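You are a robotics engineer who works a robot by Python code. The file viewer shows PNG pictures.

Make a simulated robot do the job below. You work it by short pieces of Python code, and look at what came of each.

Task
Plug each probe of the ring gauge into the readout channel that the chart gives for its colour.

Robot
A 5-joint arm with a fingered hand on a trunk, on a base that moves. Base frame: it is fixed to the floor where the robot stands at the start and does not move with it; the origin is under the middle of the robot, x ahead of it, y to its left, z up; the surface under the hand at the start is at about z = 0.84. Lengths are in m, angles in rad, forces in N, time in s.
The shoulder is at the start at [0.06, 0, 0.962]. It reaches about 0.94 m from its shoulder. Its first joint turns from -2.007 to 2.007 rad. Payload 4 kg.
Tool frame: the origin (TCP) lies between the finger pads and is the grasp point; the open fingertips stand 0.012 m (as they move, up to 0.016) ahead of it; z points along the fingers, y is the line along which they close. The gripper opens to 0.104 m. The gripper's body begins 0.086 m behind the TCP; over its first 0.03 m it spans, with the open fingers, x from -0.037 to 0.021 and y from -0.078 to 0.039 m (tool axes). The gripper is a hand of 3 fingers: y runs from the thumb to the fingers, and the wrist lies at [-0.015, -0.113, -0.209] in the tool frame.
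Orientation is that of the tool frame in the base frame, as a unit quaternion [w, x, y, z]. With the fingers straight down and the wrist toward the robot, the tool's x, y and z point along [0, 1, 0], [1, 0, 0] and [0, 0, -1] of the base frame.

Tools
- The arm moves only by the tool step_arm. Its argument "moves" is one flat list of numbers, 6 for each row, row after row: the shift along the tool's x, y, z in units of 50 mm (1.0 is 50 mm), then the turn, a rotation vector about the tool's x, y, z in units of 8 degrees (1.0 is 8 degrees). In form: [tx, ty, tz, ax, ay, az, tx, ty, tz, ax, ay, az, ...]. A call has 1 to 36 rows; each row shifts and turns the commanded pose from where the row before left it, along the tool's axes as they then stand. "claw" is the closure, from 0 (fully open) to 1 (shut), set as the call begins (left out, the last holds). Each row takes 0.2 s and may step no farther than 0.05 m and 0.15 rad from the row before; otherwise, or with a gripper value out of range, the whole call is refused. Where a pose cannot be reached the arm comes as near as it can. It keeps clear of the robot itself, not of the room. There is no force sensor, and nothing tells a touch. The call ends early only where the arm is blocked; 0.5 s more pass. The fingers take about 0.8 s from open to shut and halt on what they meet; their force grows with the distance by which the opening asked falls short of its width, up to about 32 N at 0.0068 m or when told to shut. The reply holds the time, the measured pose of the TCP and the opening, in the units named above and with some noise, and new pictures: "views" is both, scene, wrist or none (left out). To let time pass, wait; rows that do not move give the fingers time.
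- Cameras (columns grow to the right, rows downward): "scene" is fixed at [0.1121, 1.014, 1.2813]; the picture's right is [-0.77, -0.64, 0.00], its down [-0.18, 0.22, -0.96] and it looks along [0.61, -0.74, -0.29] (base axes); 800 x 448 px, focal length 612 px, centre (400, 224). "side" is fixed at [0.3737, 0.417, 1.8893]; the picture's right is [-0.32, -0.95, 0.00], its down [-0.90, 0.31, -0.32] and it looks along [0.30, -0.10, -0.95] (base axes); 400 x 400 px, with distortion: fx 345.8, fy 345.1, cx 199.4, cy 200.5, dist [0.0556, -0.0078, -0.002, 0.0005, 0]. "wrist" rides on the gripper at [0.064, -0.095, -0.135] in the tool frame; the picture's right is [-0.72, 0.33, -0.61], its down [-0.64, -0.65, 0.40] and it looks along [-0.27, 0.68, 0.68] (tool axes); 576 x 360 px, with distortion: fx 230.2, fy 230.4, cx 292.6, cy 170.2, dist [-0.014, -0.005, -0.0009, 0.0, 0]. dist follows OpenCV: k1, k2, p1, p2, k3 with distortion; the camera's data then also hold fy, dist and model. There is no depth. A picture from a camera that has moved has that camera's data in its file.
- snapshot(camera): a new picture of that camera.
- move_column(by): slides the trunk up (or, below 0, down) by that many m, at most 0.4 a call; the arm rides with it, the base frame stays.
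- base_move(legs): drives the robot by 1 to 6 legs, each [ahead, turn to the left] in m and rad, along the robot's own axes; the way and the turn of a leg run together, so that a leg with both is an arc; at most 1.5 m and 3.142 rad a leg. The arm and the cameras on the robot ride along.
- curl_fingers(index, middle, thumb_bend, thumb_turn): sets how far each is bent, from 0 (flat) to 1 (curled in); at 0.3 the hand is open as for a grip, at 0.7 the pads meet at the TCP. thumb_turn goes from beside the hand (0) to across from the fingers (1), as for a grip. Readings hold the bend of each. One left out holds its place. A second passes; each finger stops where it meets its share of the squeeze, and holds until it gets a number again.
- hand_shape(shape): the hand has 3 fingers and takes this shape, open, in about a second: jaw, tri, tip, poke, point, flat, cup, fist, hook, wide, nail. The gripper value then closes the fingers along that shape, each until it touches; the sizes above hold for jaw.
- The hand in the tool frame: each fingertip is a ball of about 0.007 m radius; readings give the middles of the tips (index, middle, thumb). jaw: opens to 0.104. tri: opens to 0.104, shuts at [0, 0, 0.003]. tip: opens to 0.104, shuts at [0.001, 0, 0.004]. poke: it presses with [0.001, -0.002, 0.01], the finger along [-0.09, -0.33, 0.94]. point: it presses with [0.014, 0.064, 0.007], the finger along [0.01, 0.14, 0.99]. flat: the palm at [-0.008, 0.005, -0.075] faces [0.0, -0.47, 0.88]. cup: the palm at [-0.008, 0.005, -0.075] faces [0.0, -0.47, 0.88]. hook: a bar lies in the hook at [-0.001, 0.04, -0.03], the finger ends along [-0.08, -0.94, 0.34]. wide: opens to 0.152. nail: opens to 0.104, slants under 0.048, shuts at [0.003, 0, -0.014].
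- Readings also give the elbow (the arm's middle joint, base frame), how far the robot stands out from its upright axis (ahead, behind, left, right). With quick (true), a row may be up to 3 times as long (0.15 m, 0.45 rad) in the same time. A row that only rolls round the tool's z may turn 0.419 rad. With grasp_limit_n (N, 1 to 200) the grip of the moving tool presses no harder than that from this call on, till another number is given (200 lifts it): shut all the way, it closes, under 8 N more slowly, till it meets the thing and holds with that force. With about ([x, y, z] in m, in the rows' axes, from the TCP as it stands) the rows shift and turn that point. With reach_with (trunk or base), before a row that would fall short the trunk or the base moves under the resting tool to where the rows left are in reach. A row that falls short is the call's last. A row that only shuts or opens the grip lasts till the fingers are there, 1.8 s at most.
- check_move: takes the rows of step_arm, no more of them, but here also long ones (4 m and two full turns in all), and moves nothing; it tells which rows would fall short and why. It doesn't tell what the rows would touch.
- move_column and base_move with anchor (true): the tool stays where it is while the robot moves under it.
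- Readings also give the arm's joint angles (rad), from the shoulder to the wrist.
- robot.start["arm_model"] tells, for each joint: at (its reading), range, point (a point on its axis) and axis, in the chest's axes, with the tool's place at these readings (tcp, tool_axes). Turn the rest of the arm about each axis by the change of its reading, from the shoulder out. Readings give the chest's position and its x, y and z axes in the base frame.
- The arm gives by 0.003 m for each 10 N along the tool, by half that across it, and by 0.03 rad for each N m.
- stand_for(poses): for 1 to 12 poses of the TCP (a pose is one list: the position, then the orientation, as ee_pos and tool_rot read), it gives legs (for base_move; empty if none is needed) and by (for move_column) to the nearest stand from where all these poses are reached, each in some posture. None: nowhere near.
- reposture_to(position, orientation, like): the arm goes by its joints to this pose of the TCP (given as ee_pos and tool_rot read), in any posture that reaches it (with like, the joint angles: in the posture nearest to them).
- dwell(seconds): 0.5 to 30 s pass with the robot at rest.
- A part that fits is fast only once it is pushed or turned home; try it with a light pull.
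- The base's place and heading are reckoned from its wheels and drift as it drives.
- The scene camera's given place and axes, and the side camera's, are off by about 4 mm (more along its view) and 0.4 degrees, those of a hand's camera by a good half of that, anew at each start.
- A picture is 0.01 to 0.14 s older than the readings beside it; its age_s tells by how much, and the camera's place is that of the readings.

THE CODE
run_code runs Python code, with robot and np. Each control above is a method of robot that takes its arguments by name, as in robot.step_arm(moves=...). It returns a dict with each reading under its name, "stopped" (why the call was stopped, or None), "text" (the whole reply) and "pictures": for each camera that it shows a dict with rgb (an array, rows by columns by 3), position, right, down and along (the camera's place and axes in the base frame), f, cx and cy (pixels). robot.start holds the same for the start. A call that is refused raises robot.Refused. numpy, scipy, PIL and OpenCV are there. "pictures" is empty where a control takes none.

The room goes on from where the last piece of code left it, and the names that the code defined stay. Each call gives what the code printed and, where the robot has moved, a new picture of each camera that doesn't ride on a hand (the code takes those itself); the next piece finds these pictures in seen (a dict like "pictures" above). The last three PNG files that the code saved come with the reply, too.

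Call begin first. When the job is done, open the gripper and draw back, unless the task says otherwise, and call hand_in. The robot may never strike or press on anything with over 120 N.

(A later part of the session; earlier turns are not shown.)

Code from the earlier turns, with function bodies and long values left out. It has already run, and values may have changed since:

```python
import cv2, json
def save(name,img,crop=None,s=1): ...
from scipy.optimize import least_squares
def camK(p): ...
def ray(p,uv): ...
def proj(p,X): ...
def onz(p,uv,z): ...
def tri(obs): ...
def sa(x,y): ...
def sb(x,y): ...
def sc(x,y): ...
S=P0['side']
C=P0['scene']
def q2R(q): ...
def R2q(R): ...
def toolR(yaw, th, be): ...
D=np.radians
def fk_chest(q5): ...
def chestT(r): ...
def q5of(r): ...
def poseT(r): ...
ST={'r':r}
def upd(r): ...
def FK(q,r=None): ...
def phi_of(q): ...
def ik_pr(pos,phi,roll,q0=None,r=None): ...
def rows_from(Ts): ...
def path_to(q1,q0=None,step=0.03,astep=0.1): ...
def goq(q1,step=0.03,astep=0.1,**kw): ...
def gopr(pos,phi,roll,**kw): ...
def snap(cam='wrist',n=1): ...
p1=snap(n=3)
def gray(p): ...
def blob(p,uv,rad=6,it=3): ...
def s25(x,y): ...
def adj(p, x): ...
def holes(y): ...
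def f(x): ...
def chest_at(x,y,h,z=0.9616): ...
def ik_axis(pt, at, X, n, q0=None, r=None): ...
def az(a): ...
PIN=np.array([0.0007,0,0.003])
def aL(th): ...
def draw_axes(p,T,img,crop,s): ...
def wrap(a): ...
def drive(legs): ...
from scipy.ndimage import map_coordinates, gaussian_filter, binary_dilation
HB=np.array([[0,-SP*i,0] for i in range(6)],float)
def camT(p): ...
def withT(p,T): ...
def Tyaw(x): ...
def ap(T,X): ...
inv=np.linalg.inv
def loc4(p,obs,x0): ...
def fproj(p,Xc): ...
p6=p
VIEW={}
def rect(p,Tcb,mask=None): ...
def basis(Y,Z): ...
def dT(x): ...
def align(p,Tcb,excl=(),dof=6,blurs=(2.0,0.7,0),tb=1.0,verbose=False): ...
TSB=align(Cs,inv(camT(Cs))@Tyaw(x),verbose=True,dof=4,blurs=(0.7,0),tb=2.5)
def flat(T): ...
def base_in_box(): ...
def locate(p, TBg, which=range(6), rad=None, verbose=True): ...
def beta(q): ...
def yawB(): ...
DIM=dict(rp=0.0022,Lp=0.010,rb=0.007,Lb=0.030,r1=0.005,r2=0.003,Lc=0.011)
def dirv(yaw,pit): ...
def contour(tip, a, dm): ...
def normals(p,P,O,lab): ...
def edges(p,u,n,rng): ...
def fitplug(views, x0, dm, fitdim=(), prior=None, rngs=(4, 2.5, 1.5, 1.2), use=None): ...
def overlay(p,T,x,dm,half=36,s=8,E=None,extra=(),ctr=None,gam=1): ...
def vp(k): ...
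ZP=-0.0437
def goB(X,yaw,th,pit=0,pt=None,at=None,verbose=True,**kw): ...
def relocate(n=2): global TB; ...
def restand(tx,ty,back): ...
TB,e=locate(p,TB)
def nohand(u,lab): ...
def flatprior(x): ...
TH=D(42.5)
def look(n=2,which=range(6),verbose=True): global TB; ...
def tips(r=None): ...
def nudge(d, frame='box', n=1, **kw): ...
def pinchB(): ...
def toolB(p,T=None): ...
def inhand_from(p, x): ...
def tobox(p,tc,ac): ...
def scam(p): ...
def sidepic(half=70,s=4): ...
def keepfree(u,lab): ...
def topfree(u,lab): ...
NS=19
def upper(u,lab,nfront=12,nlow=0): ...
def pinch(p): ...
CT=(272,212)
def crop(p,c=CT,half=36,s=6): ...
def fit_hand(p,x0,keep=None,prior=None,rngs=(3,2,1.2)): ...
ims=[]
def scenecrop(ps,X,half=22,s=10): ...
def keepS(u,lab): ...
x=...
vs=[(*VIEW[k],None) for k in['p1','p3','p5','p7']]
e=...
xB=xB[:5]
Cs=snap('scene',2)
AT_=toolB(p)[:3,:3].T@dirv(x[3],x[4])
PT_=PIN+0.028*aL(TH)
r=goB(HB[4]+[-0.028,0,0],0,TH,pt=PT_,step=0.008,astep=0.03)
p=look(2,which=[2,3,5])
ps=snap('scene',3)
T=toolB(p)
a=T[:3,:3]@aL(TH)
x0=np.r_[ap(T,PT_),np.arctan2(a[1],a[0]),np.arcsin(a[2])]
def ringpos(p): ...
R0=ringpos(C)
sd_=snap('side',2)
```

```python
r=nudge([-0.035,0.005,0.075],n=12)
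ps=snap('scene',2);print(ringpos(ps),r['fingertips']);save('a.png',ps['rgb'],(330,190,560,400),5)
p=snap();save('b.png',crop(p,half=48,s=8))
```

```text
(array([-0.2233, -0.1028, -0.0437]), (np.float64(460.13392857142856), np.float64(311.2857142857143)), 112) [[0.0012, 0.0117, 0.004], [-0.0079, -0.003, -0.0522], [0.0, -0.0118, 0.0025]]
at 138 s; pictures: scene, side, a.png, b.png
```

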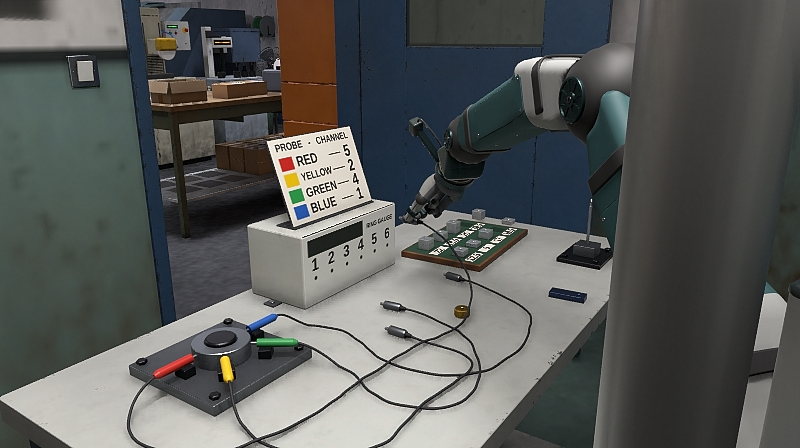

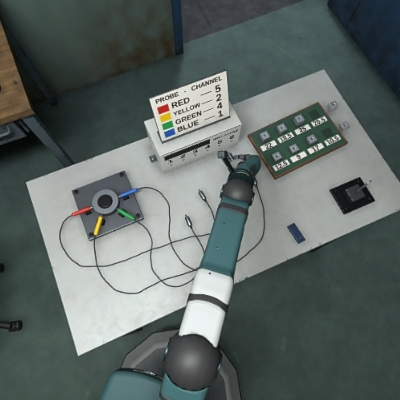

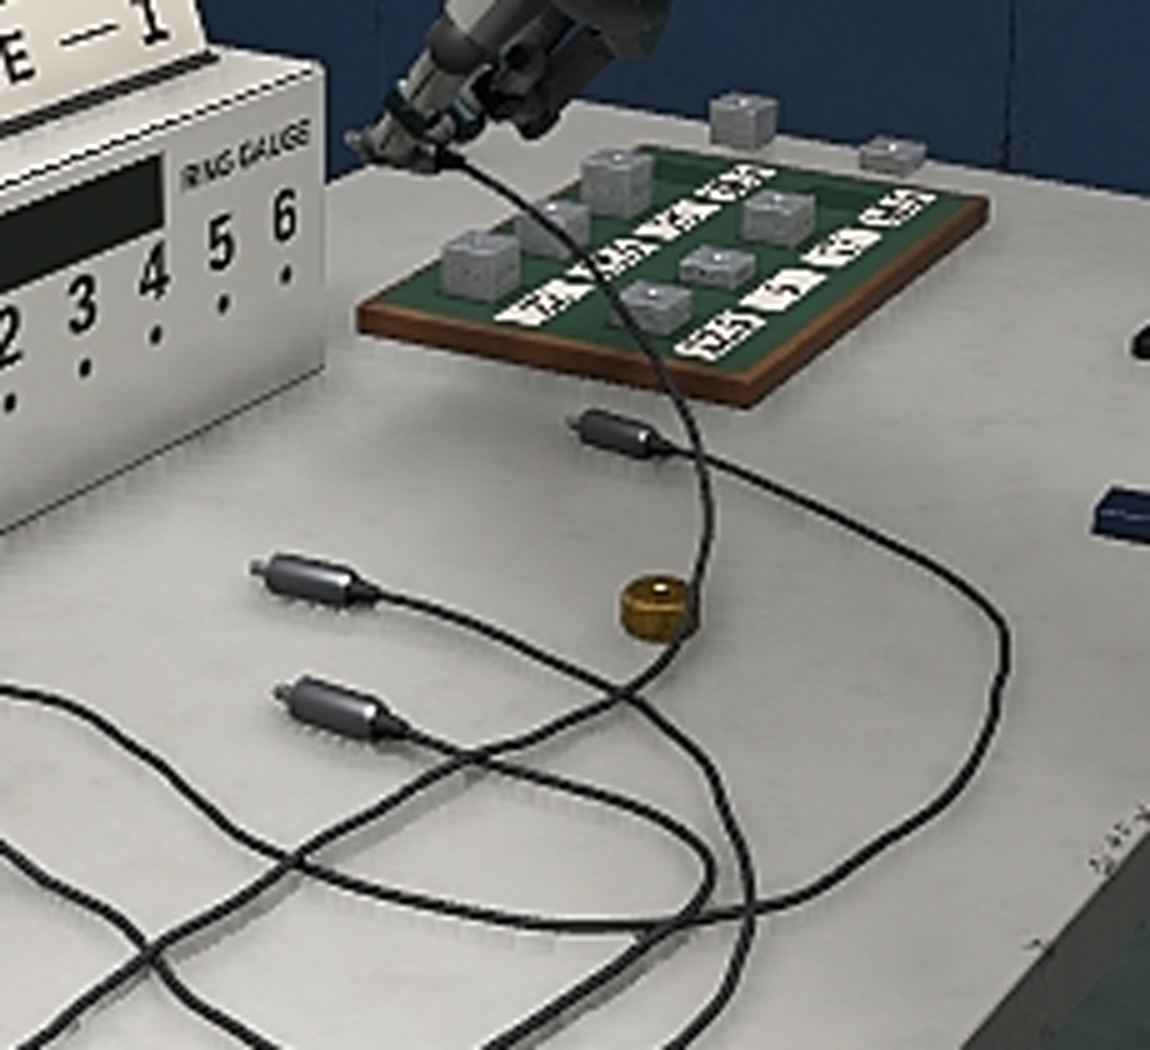

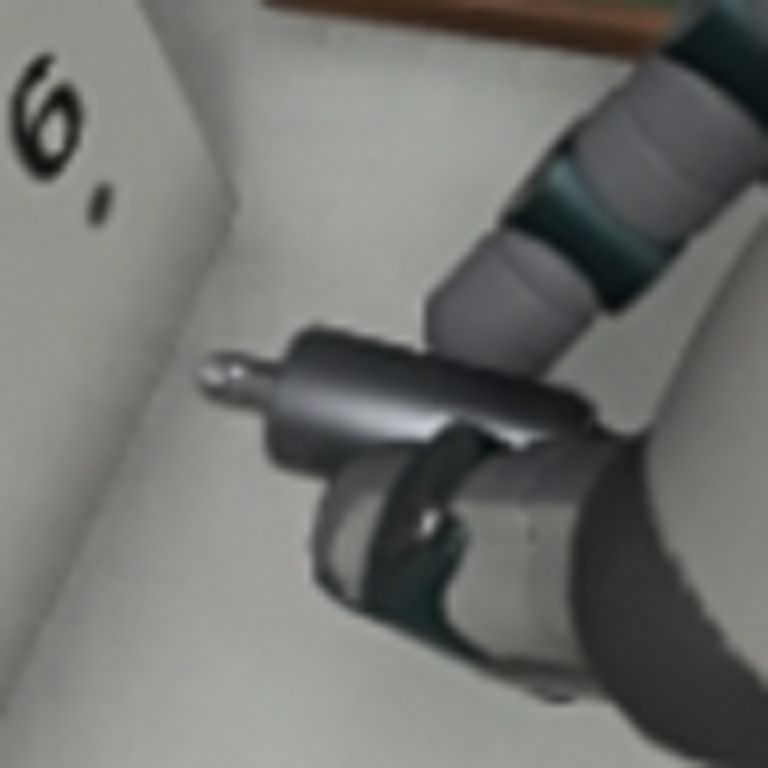

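```python
r=nudge([0.02,0,0.025],n=5)
r=nudge([0.022,0,0.0],n=4)
ps=snap('scene',1);print(ringpos(ps));im1=cv2.resize(ps['rgb'][190:400,330:560],None,fx=3.3,fy=3.3,interpolation=cv2.INTER_CUBIC)
r=goB(HB[4]+[-0.021,0,0],0,TH,pt=PT_,step=0.008,astep=0.03)
ps=snap('scene',3);print(ringpos(ps));im2=cv2.resize(ps['rgb'][190:400,330:560],None,fx=3.3,fy=3.3,interpolation=cv2.INTER_CUBIC)
save('b.png',np.hstack([im1,im2]))
p=look(2,which=[2,3,4,5]);print(r['fingertips'])
T=toolB(p);a=T[:3,:3]@aL(TH);x0=np.r_[ap(T,PT_),np.arctan2(a[1],a[0]),np.arcsin(a[2])]+[0,0.001,-0.003,0,0];print(x0)
save('a.png',np.hstack([overlay(p,inv(camT(p))@TB,x0,DIM,half=48,s=8),overlay(ps,TSB,x0,DIM,half=24,s=16)]))
```

```text
(array([-0.2262, -0.1032, -0.0437]), (np.float64(461.76973684210526), np.float64(311.61842105263156)), 152)
at [-0.0226 -0.1676  0.0015] beta 14.8 q [-0.126  0.771  1.229  0.384  1.243]
(array([-0.2259, -0.1034, -0.0437]), (np.float64(461.6687898089172), np.float64(311.54140127388536)), 157)
box [0.8752 0.3493 0.8935 0.0877] rms 0.021 [3, 4, 5, 6]
[[0.0012, 0.0117, 0.004], [-0.0079, -0.003, -0.0522], [0.0002, -0.0132, 0.003]]
[-0.0216 -0.17   -0.0002 -0.0032 -0.0012]
at 145 s; pictures: scene, side, b.png, a.png
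```

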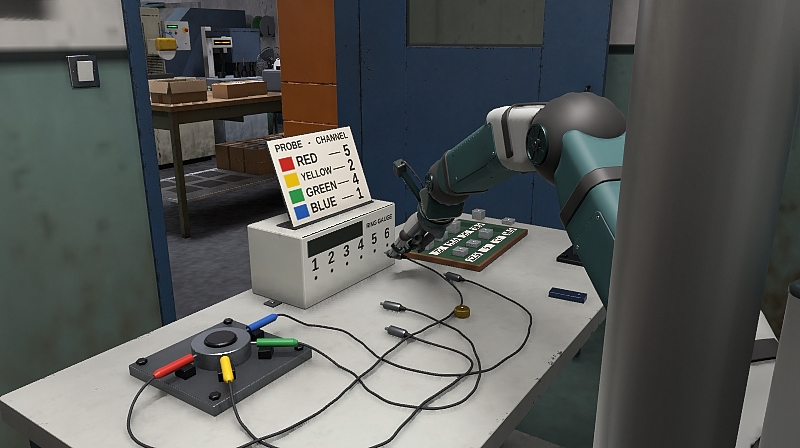

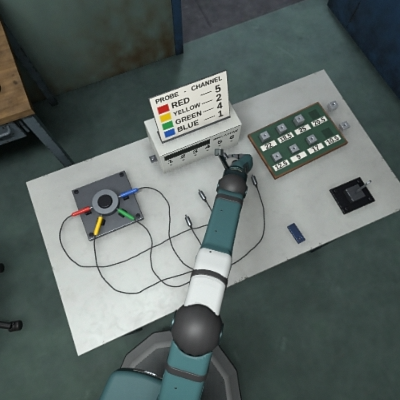

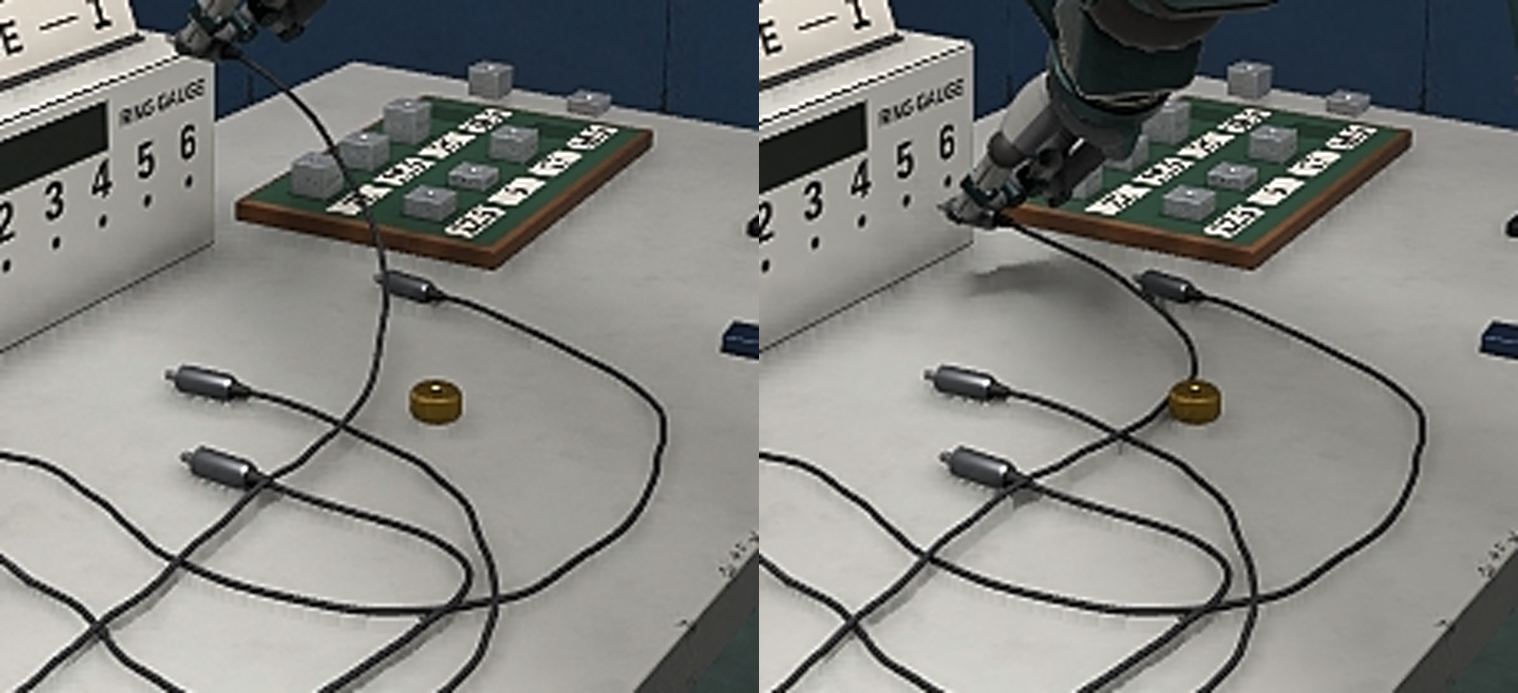

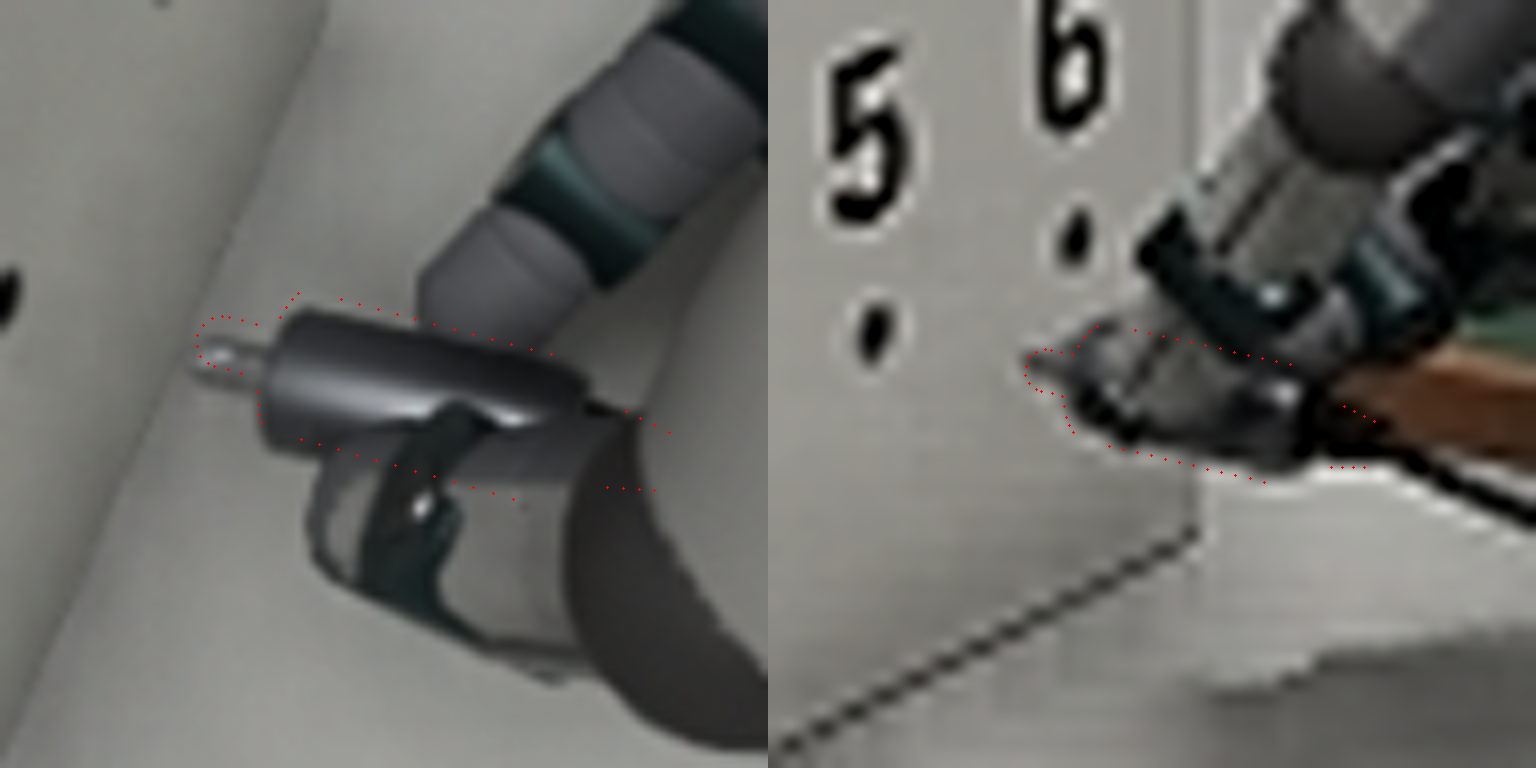

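```python
ob={i:blob(Cs,u,3) for i,u in enumerate(fproj(Cs,ap(TSB,HB)))}
# fine shift of the scene camera on the hole centres
def fs(x): return np.r_[(fproj(Cs,ap(TSB@dT(np.r_[x,0,0,0]),HB))-np.array([ob[i][:2] for i in range(6)])).ravel()/0.1,x/0.002]
s=least_squares(fs,np.zeros(3),x_scale=1e-3);print(s.x);TSB=TSB@dT(np.r_[s.x,0,0,0])
def keepW(u,lab): return upper(u,lab,nfront=11,nlow=2)
def keepS(u,lab):
    k=lab==0;lo=1 if u[:12,1].mean()<u[NS:NS+12,1].mean() else 0
    k[lo*NS+6:lo*NS+12]=True;k[lo*NS+15:lo*NS+19]=True;return k
def wfirst(p,x0):
    # bring the start value onto the wrist picture first (shift across the view only)
    T=inv(camT(p))@TB;v=x0[:3]-inv(T)[:3,3];v/=np.linalg.norm(v)
    pr=lambda x:np.array([(x[:3]-x0[:3])@v/0.0001,(x[3]-x0[3])/0.03,(x[4]-x0[4])/0.03])
    return fitplug([(p,T,keepW)],x0,DIM,prior=pr,rngs=(5,4,2.5,1.5))[0]
def joint(p,ps,x0,name='a.png',kS=None,kW=None,first=True):
    x1=wfirst(p,x0) if first else x0
    pr=lambda x:np.array([(x[3]-x0[3])/0.05,(x[4]-x0[4])/0.05])
    vs=[(p,inv(camT(p))@TB,kW or keepW),(ps,TSB,kS or keepS)]
    x,sd,e,E=fitplug(vs,x1,DIM,prior=pr,rngs=(2,1.5,1.0))
    print('tip mm',np.round(x[:3]*1e3,2),'yaw,pitch deg',np.round(np.degrees(x[3:5]),1),'sd',np.round(sd[:3]*1e3,2),np.round(np.degrees(sd[3:]),1),'rms',round(e,2))
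    ex=lambda pp,T:fproj(pp,ap(T,HB))
    cw=fproj(p,ap(vs[0][1],x[None,:3]))[0]+[12,0];cs=fproj(ps,ap(TSB,x[None,:3]))[0]+[6,0]
    save(name,np.hstack([overlay(p,vs[0][1],x,DIM,half=38,s=10,E=E[0],ctr=cw,extra=ex(p,vs[0][1])),overlay(ps,TSB,x,DIM,half=19,s=20,E=E[1],ctr=cs,extra=ex(ps,TSB))]))
    return x
x=joint(p,ps,x0)
def sethand(p,x):
    global PT_,AT_
    T=toolB(p);PT_=ap(inv(T),x[:3]);AT_=T[:3,:3].T@dirv(x[3],x[4]);print('in hand',PT_,AT_)
sethand(p,x)
```

```text
[ 0.0004 -0.001  -0.0001]
tip mm [ -22.77 -167.21    1.74] yaw,pitch deg [2.7 1.5] sd [0.13 0.16 0.35] [0.4 0.6] rms 0.25
in hand [ 0.0191 -0.0034  0.0226] [ 0.7448 -0.0562  0.6649]
at 145 s; pictures: a.png
```

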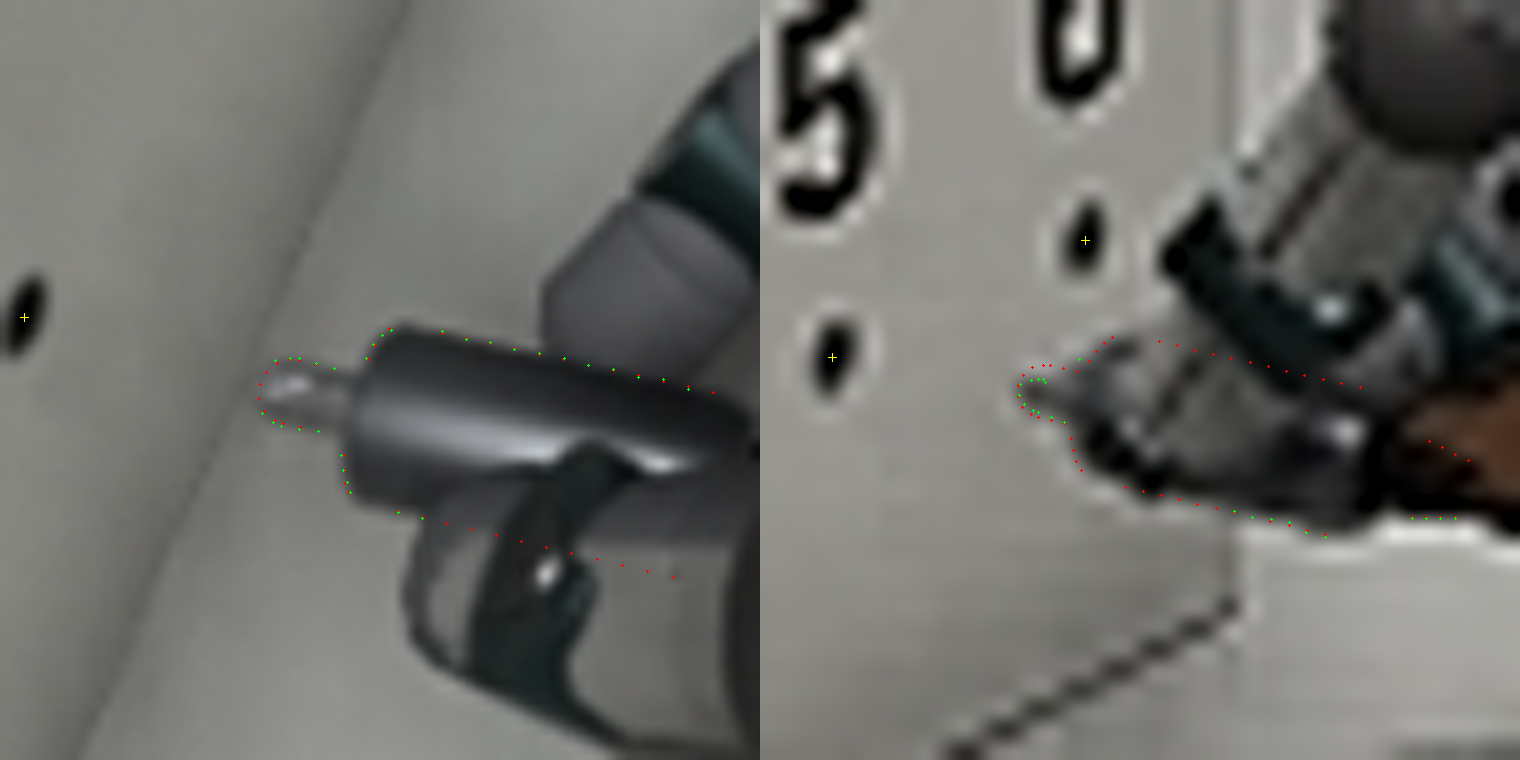

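```python
def plugB(p):
    T=toolB(p);a=T[:3,:3]@AT_;return np.r_[ap(T,PT_),np.arctan2(a[1],a[0]),np.arcsin(a[2])]
def servo(X,which,n=3,tol=0.0004,square=True,p=None):
    for i in range(n):
        if p is None: p=look(1,which=which,verbose=False)
        x=plugB(p);d=np.array(X)-x[:3];rot=np.cross(dirv(x[3],x[4]),[1,0,0]) if square else np.zeros(3)
        print('  off mm',np.round(-d*1e3,2),np.round(np.degrees(x[3:]),1))
        if np.abs(d[1:]).max()<tol and abs(d[0])<0.001 and np.linalg.norm(rot)<0.015: return p
        nudge(d,n=int(max(1,np.ceil(np.linalg.norm(d)/0.006))),pt=PT_,at=AT_,rot=rot if np.linalg.norm(rot)>0.01 else None);p=None
    return None
WH=[2,3,5]
servo(HB[4]+[-0.005,0,0],WH,n=4)
p=look(3,which=WH);ps=snap('scene',3);x=joint(p,ps,plugB(p));print(plugB(p))
```

```text
off mm [-17.78   0.78   1.75] [2.7 1.5]
  off mm [ 1.1  -0.01 -0.6 ] [0.1 0. ]
  off mm [ 0.41 -0.54  0.12] [ 0.1 -0. ]
  off mm [-0.39  0.53 -1.21] [-0.5 -0.1]
box [0.8751 0.3489 0.8939 0.0866] rms 0.055 [3, 4, 6]
tip mm [  -3.64 -170.35    1.81] yaw,pitch deg [-2.4  0.6] sd [0.12 0.12 0.33] [0.4 0.6] rms 0.25
[-0.0041 -0.1692  0.0015  0.0004 -0.0001]
at 148 s; pictures: scene, side, a.png
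```

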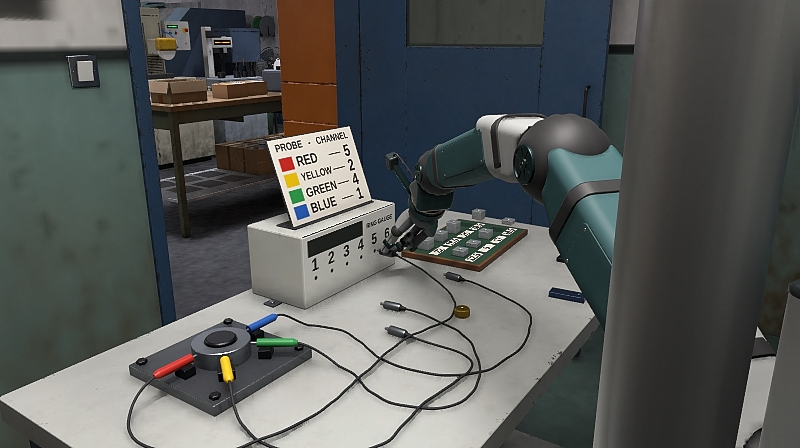

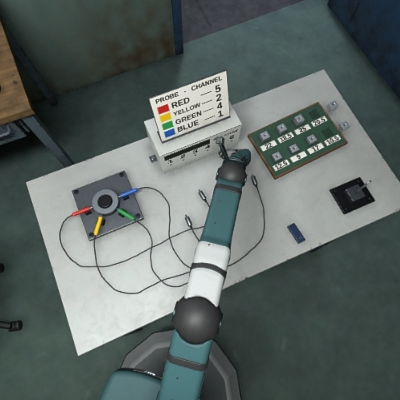

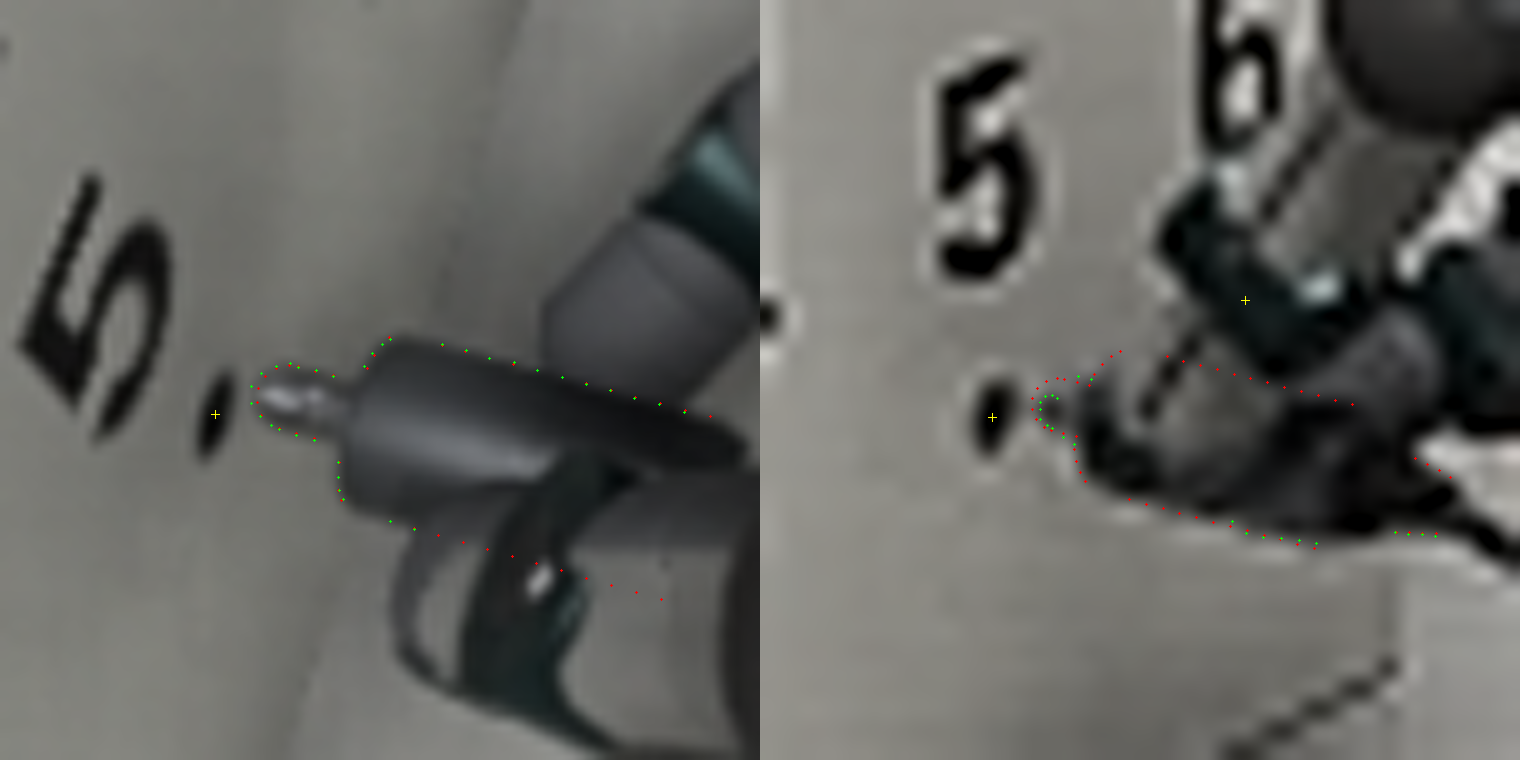

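```python
sethand(p,x)
def rep(tag):
    p=look(1,which=WH,verbose=False);r=ST['r'];print(tag,np.round(plugB(p)[:3]*1e3,2),r['ee_pos'],q5of(r),r['time_s']);return p
upd(robot.dwell(seconds=0.6));rep('dwell')
upd(robot.step_arm(moves=[0]*6));rep('zero')
upd(robot.dwell(seconds=0.6));rep('dwell')
upd(robot.step_arm(moves=[0]*6));rep('zero')
for d in ([0,0.001,-0.001],[0,0.001,0],[0,0,-0.0005]):
    nudge(d,pt=PT_,at=AT_);rep(str(d));upd(robot.dwell(seconds=0.6));rep('dwell')
```

```text
in hand [ 0.02   -0.0025  0.0225] [ 0.7617 -0.0198  0.6476]
dwell [  -3.78 -170.27    1.47] [0.8561, 0.1772, 0.8966] [-0.14   0.855  1.047  0.559  1.321] 148.2
zero [  -3.78 -170.26    1.45] [0.8561, 0.1772, 0.8966] [-0.14   0.855  1.047  0.559  1.321] 148.5
dwell [  -3.77 -170.27    1.44] [0.8561, 0.1772, 0.8966] [-0.14   0.855  1.047  0.559  1.321] 149.1
zero [  -3.77 -170.26    1.43] [0.8561, 0.1772, 0.8966] [-0.14   0.855  1.047  0.559  1.321] 149.4
[0, 0.001, -0.001] [  -6.56 -166.49   -8.07] [0.8564, 0.1795, 0.895] [-0.141  0.852  1.056  0.553  1.323] 150.1
dwell [  -8.23 -165.93  -14.41] [0.8563, 0.1791, 0.8947] [-0.141  0.853  1.056  0.552  1.323] 150.8
[0, 0.001, 0] [  -7.8  -166.14  -18.25] [0.8546, 0.1797, 0.895] [-0.141  0.85   1.063  0.55   1.323] 151.1
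dwell [  -7.32 -166.04  -19.17] [0.8546, 0.1797, 0.8951] [-0.141  0.85   1.063  0.55   1.323] 151.7
[0, 0, -0.0005] [  -7.28 -166.08  -19.36] [0.8546, 0.1797, 0.8951] [-0.141  0.85   1.063  0.55   1.323] 152.0
dwell [  -7.26 -166.09  -19.4 ] [0.8546, 0.1797, 0.8951] [-0.141  0.85   1.063  0.55   1.323] 152.6
at 153 s; pictures: scene, side
```

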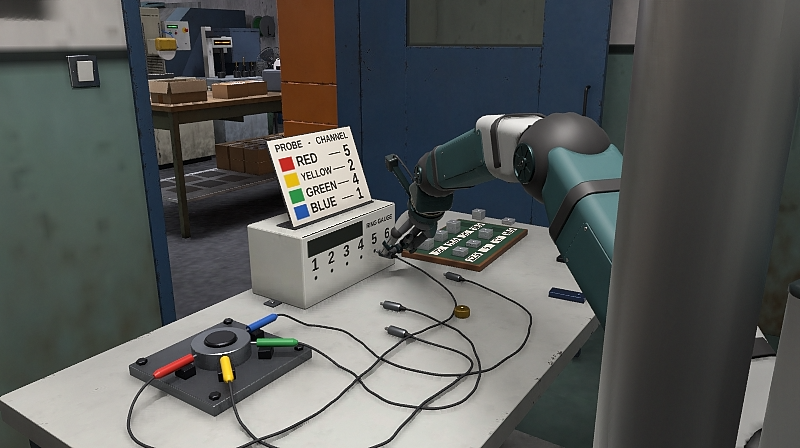

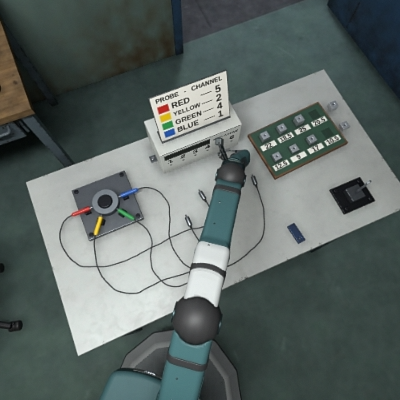

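```python
_g=np.arange(-0.009,0.00901,0.00025);_Y,_Z=np.meshgrid(_g,_g);_D=np.hypot(_Y,_Z)
def holeblob(p,Tcb,i):
    g=gray(p);c=HB[i].copy()
    for it in range(4):
        P=np.c_[np.zeros(_Y.size),c[1]+_Y.ravel(),c[2]+_Z.ravel()];u=fproj(p,ap(Tcb,P))
        if u.min()<1 or u[:,0].max()>g.shape[1]-2 or u[:,1].max()>g.shape[0]-2: return None
        v=map_coordinates(g,[u[:,1],u[:,0]],order=3).reshape(_Y.shape)
        ring=(_D>0.0072)&(_D<0.0088);A=np.c_[np.ones(_Y.size),_Y.ravel(),_Z.ravel()]
        bg=np.median(v[ring]);mn=v[_D<0.007].min()
        if mn>0.7*bg: return None
        w_=np.clip((bg-v)/(bg-mn)-0.2,0,0.5)*(_D<0.0085)
        c=c+[0,(w_*_Y).sum()/w_.sum(),(w_*_Z).sum()/w_.sum()]
    area=(((bg-v)/(bg-mn)>0.5)&(_D<0.0085)).sum()*0.00025**2*1e6
    if not 24<area<62 or np.std(v[ring])>0.12*bg: return None
    return fproj(p,ap(Tcb,c[None]))[0]
def locate(p,TBg,which=range(6),verbose=True):
    Tcb=inv(camT(p))@TBg
    ob={i:holeblob(p,Tcb,i) for i in which};ob={i:u for i,u in ob.items() if u is not None}
    x0=np.array([*TBg[:3,3],np.arctan2(TBg[1,0],TBg[0,0])])
    assert len(ob)>=2,('too few holes',ob)
    ii=list(ob);U=np.array([ob[i] for i in ii])
    s=least_squares(lambda x:np.r_[(proj(p,ap(Tyaw(x),HB[ii]))-U).ravel()/0.05,(x[3]-x0[3])/0.002],x0,x_scale=1e-3)
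    x=s.x;e=np.sqrt(np.mean(s.fun[:-1]**2))*0.05
    if verbose: print('box',x,'rms',round(e,3),[i+1 for i in ob])
    assert e<0.25 and np.linalg.norm(x[:3]-x0[:3])<0.012,('bad fix',x,e)
    return Tyaw(x),e
TB=Tyaw([0.8751,0.3489,0.8939,0.0866])
p=look(2,which=range(6));print(plugB(p))
T=align(p,inv(camT(p))@TB,dof=4,blurs=(0.7,0),verbose=True,excl=[((250,215),(330,215),22)])
ps=snap('scene',3);x=joint(p,ps,plugB(p))
save('b.png',p['rgb'],None,2.5)
```

```text
box [0.8751 0.3495 0.8914 0.0859] rms 0.042 [3, 4, 5, 6]
[-0.0043 -0.1678 -0.0003 -0.0406  0.0096]
align [0.0001 0.0001 0.0001 0.     0.     0.0001] sg 7.45 n 3034
tip mm [  -4.19 -167.93   -0.86] yaw,pitch deg [-2.5 -0.2] sd [0.11 0.12 0.33] [0.4 0.6] rms 0.19
at 153 s; pictures: a.png, b.png
```

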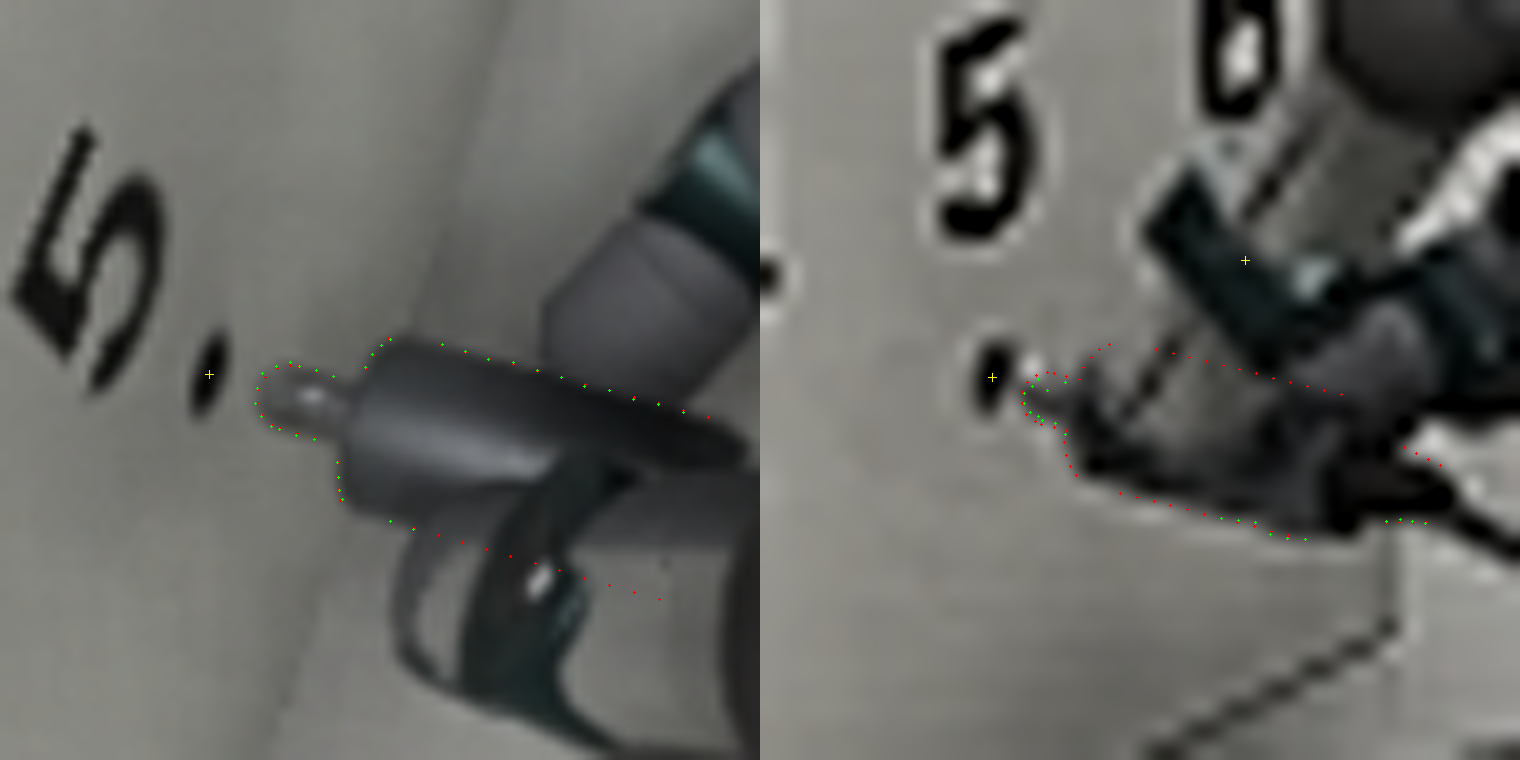

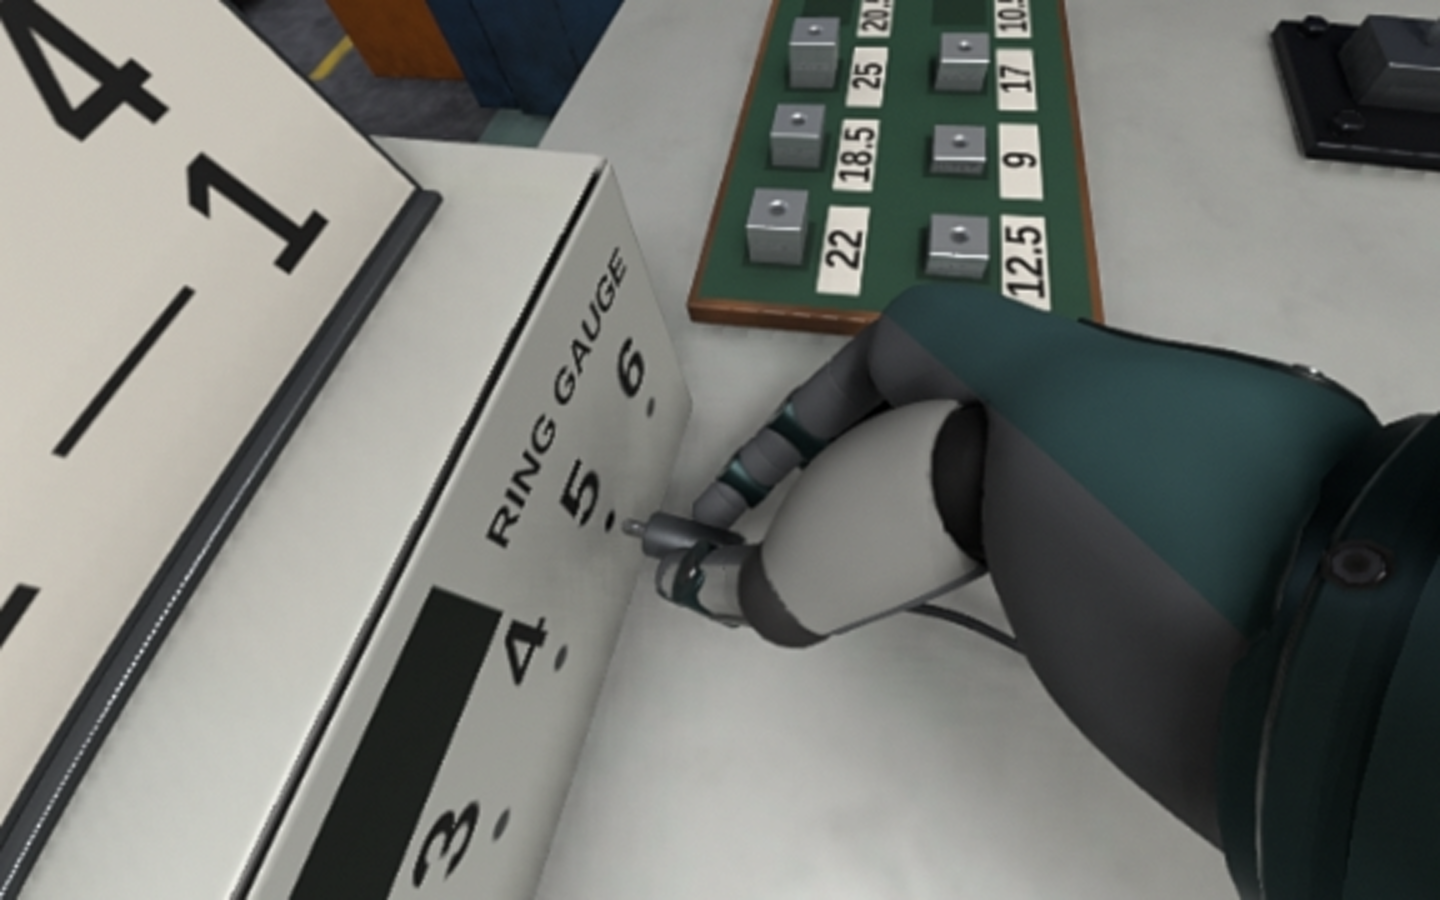

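```python
sethand(p,x)
def keepBody(u,lab): return upper(u,lab,nfront=11,nlow=2)&(lab!=0)
def bodyfit(p,x0):
    T=inv(camT(p))@TB;v=x0[:3]-inv(T)[:3,3];v/=np.linalg.norm(v)
    pr=lambda x:np.array([(x[:3]-x0[:3])@v/0.0001,(x[3]-x0[3])/0.08,(x[4]-x0[4])/0.04])
    x,sd,e,E=fitplug([(p,T,keepBody)],x0,DIM,prior=pr,rngs=(3,2,1.2));return x,E[0]
def advance(h,n,step=0.002,which=None,corr=True,name='a.png'):
    ims=[];which=which or [i for i in range(6) if i!=h]
    p=look(1,which=which,verbose=False);xh=plugB(p)
    for i in range(n):
        d=np.array([step,0,0.])
        if corr: d[1:]=np.clip(0.5*(HB[h]-xh[:3])[1:],-0.0005,0.0005)
        r=nudge(d,pt=PT_,at=AT_);r=upd(robot.dwell(seconds=0.5))
        p=look(1,which=which,verbose=False);xh=plugB(p);xb,E=bodyfit(p,xh)
        print('hand says',np.round((xh[:3]-HB[h])*1e3,1),'body seen',np.round((xb[:3]-HB[h])*1e3,1),np.round(np.degrees(xb[3:]),1),r['fingertips'][0],r['fingertips'][2])
        ims.append(crop(p,(266,214),32,7))
    while len(ims)%3: ims.append(ims[0]*0)
    save(name,np.vstack([np.hstack(ims[i:i+3]) for i in range(0,len(ims),3)]));return p,xb
p,xb=advance(4,5)
ps=snap('scene',2);save('b.png',scenecrop(ps,HB[4]+[-0.015,0,0],22,16))
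```

```text
in hand [ 0.0198 -0.0022  0.0229] [ 0.7545 -0.0119  0.6562]
hand says [-2.8  0.9 -0.5] body seen [-3.   0.7 -0.6] [-3.4 -1.1] [0.0012, 0.0117, 0.004] [0.0009, -0.0133, 0.003]
hand says [-1.3  0.7  0.4] body seen [-1.5  0.4  0.4] [-3.8 -1.2] [0.0012, 0.0117, 0.004] [0.0009, -0.0133, 0.003]
hand says [ 0.8 -0.4  0.5] body seen [71.1  3.  27.3] [-2.5 -0.1] [0.0017, 0.0052, 0.0033] [-0.0001, -0.0053, 0.0031]
hand says [ 2.3 -0.5 -0.2] body seen [73.1  2.8 26.2] [-2.5 -0.6] [0.0017, 0.0057, 0.0044] [-0.0001, -0.0053, 0.0031]
hand says [ 4.2 -0.5  0.6] body seen [-22.6  -2.8  -9.3] [-2.4 -0.4] [0.0017, 0.0057, 0.0044] [-0.0001, -0.0053, 0.0031]
at 158 s; pictures: scene, side, a.png, b.png
```

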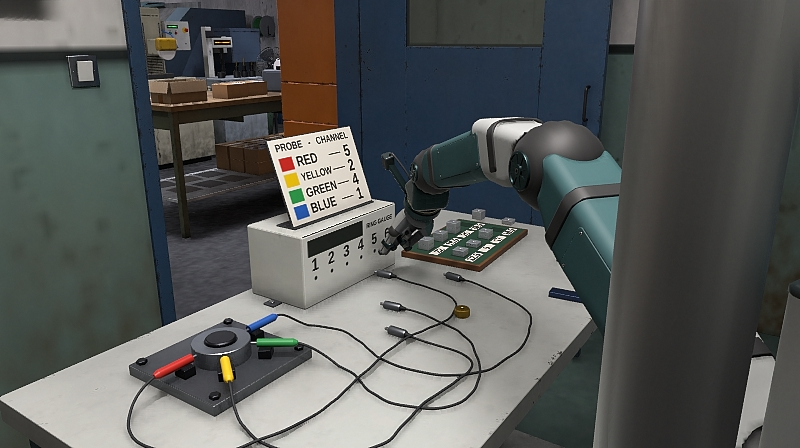

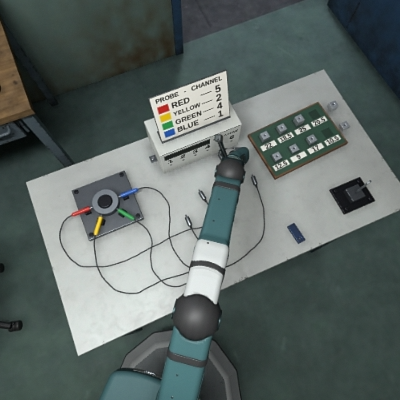

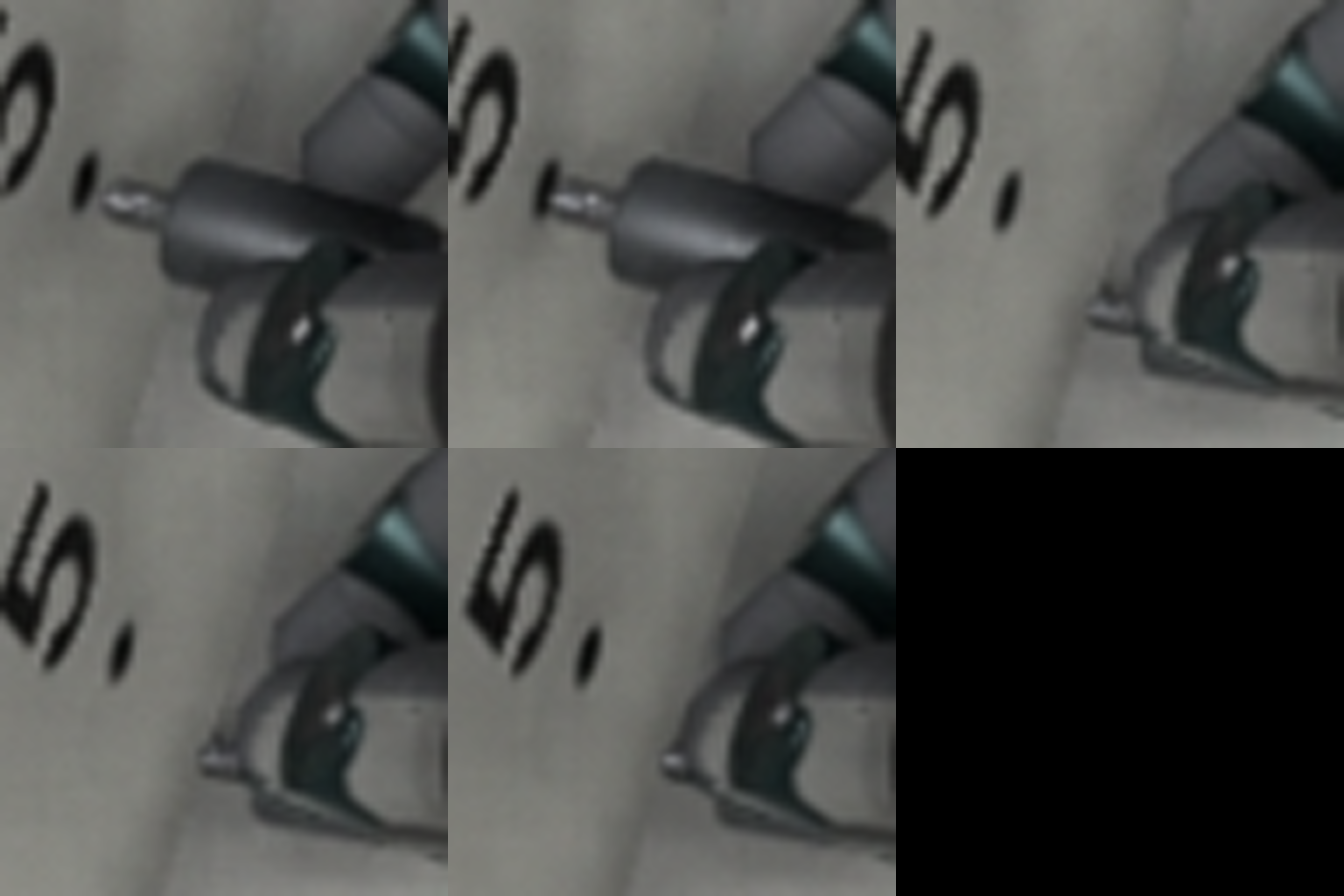

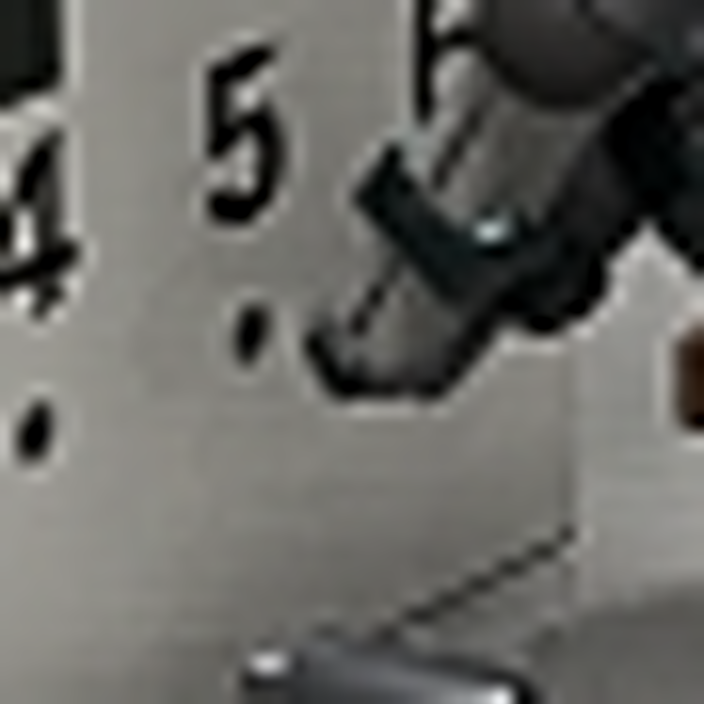

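```python
r=nudge([-0.04,0,0.02],n=4,claw=0.75)
r=goB([-0.17,-0.12,0.09],D(8),TH)
p=look(2);save('a.png',p['rgb'],None,2.5);p9=p;VIEW['p9']=[p9,inv(camT(p9))@TB]
ps=snap('scene',2);save('b.png',ps['rgb'],(330,230,560,420),6);print(ringpos(ps))
```

```text
at [-0.1707 -0.1191  0.0863] beta -3.5 q [-0.072  0.274  1.871  0.007  0.944]
box [0.8752 0.3521 0.893  0.0871] rms 0.04 [1, 2, 3, 4, 5, 6]
(array([-0.2265, -0.1021, -0.0437]), (np.float64(461.72549019607845), np.float64(311.6470588235294)), 153)
at 161 s; pictures: scene, side, a.png, b.png
```

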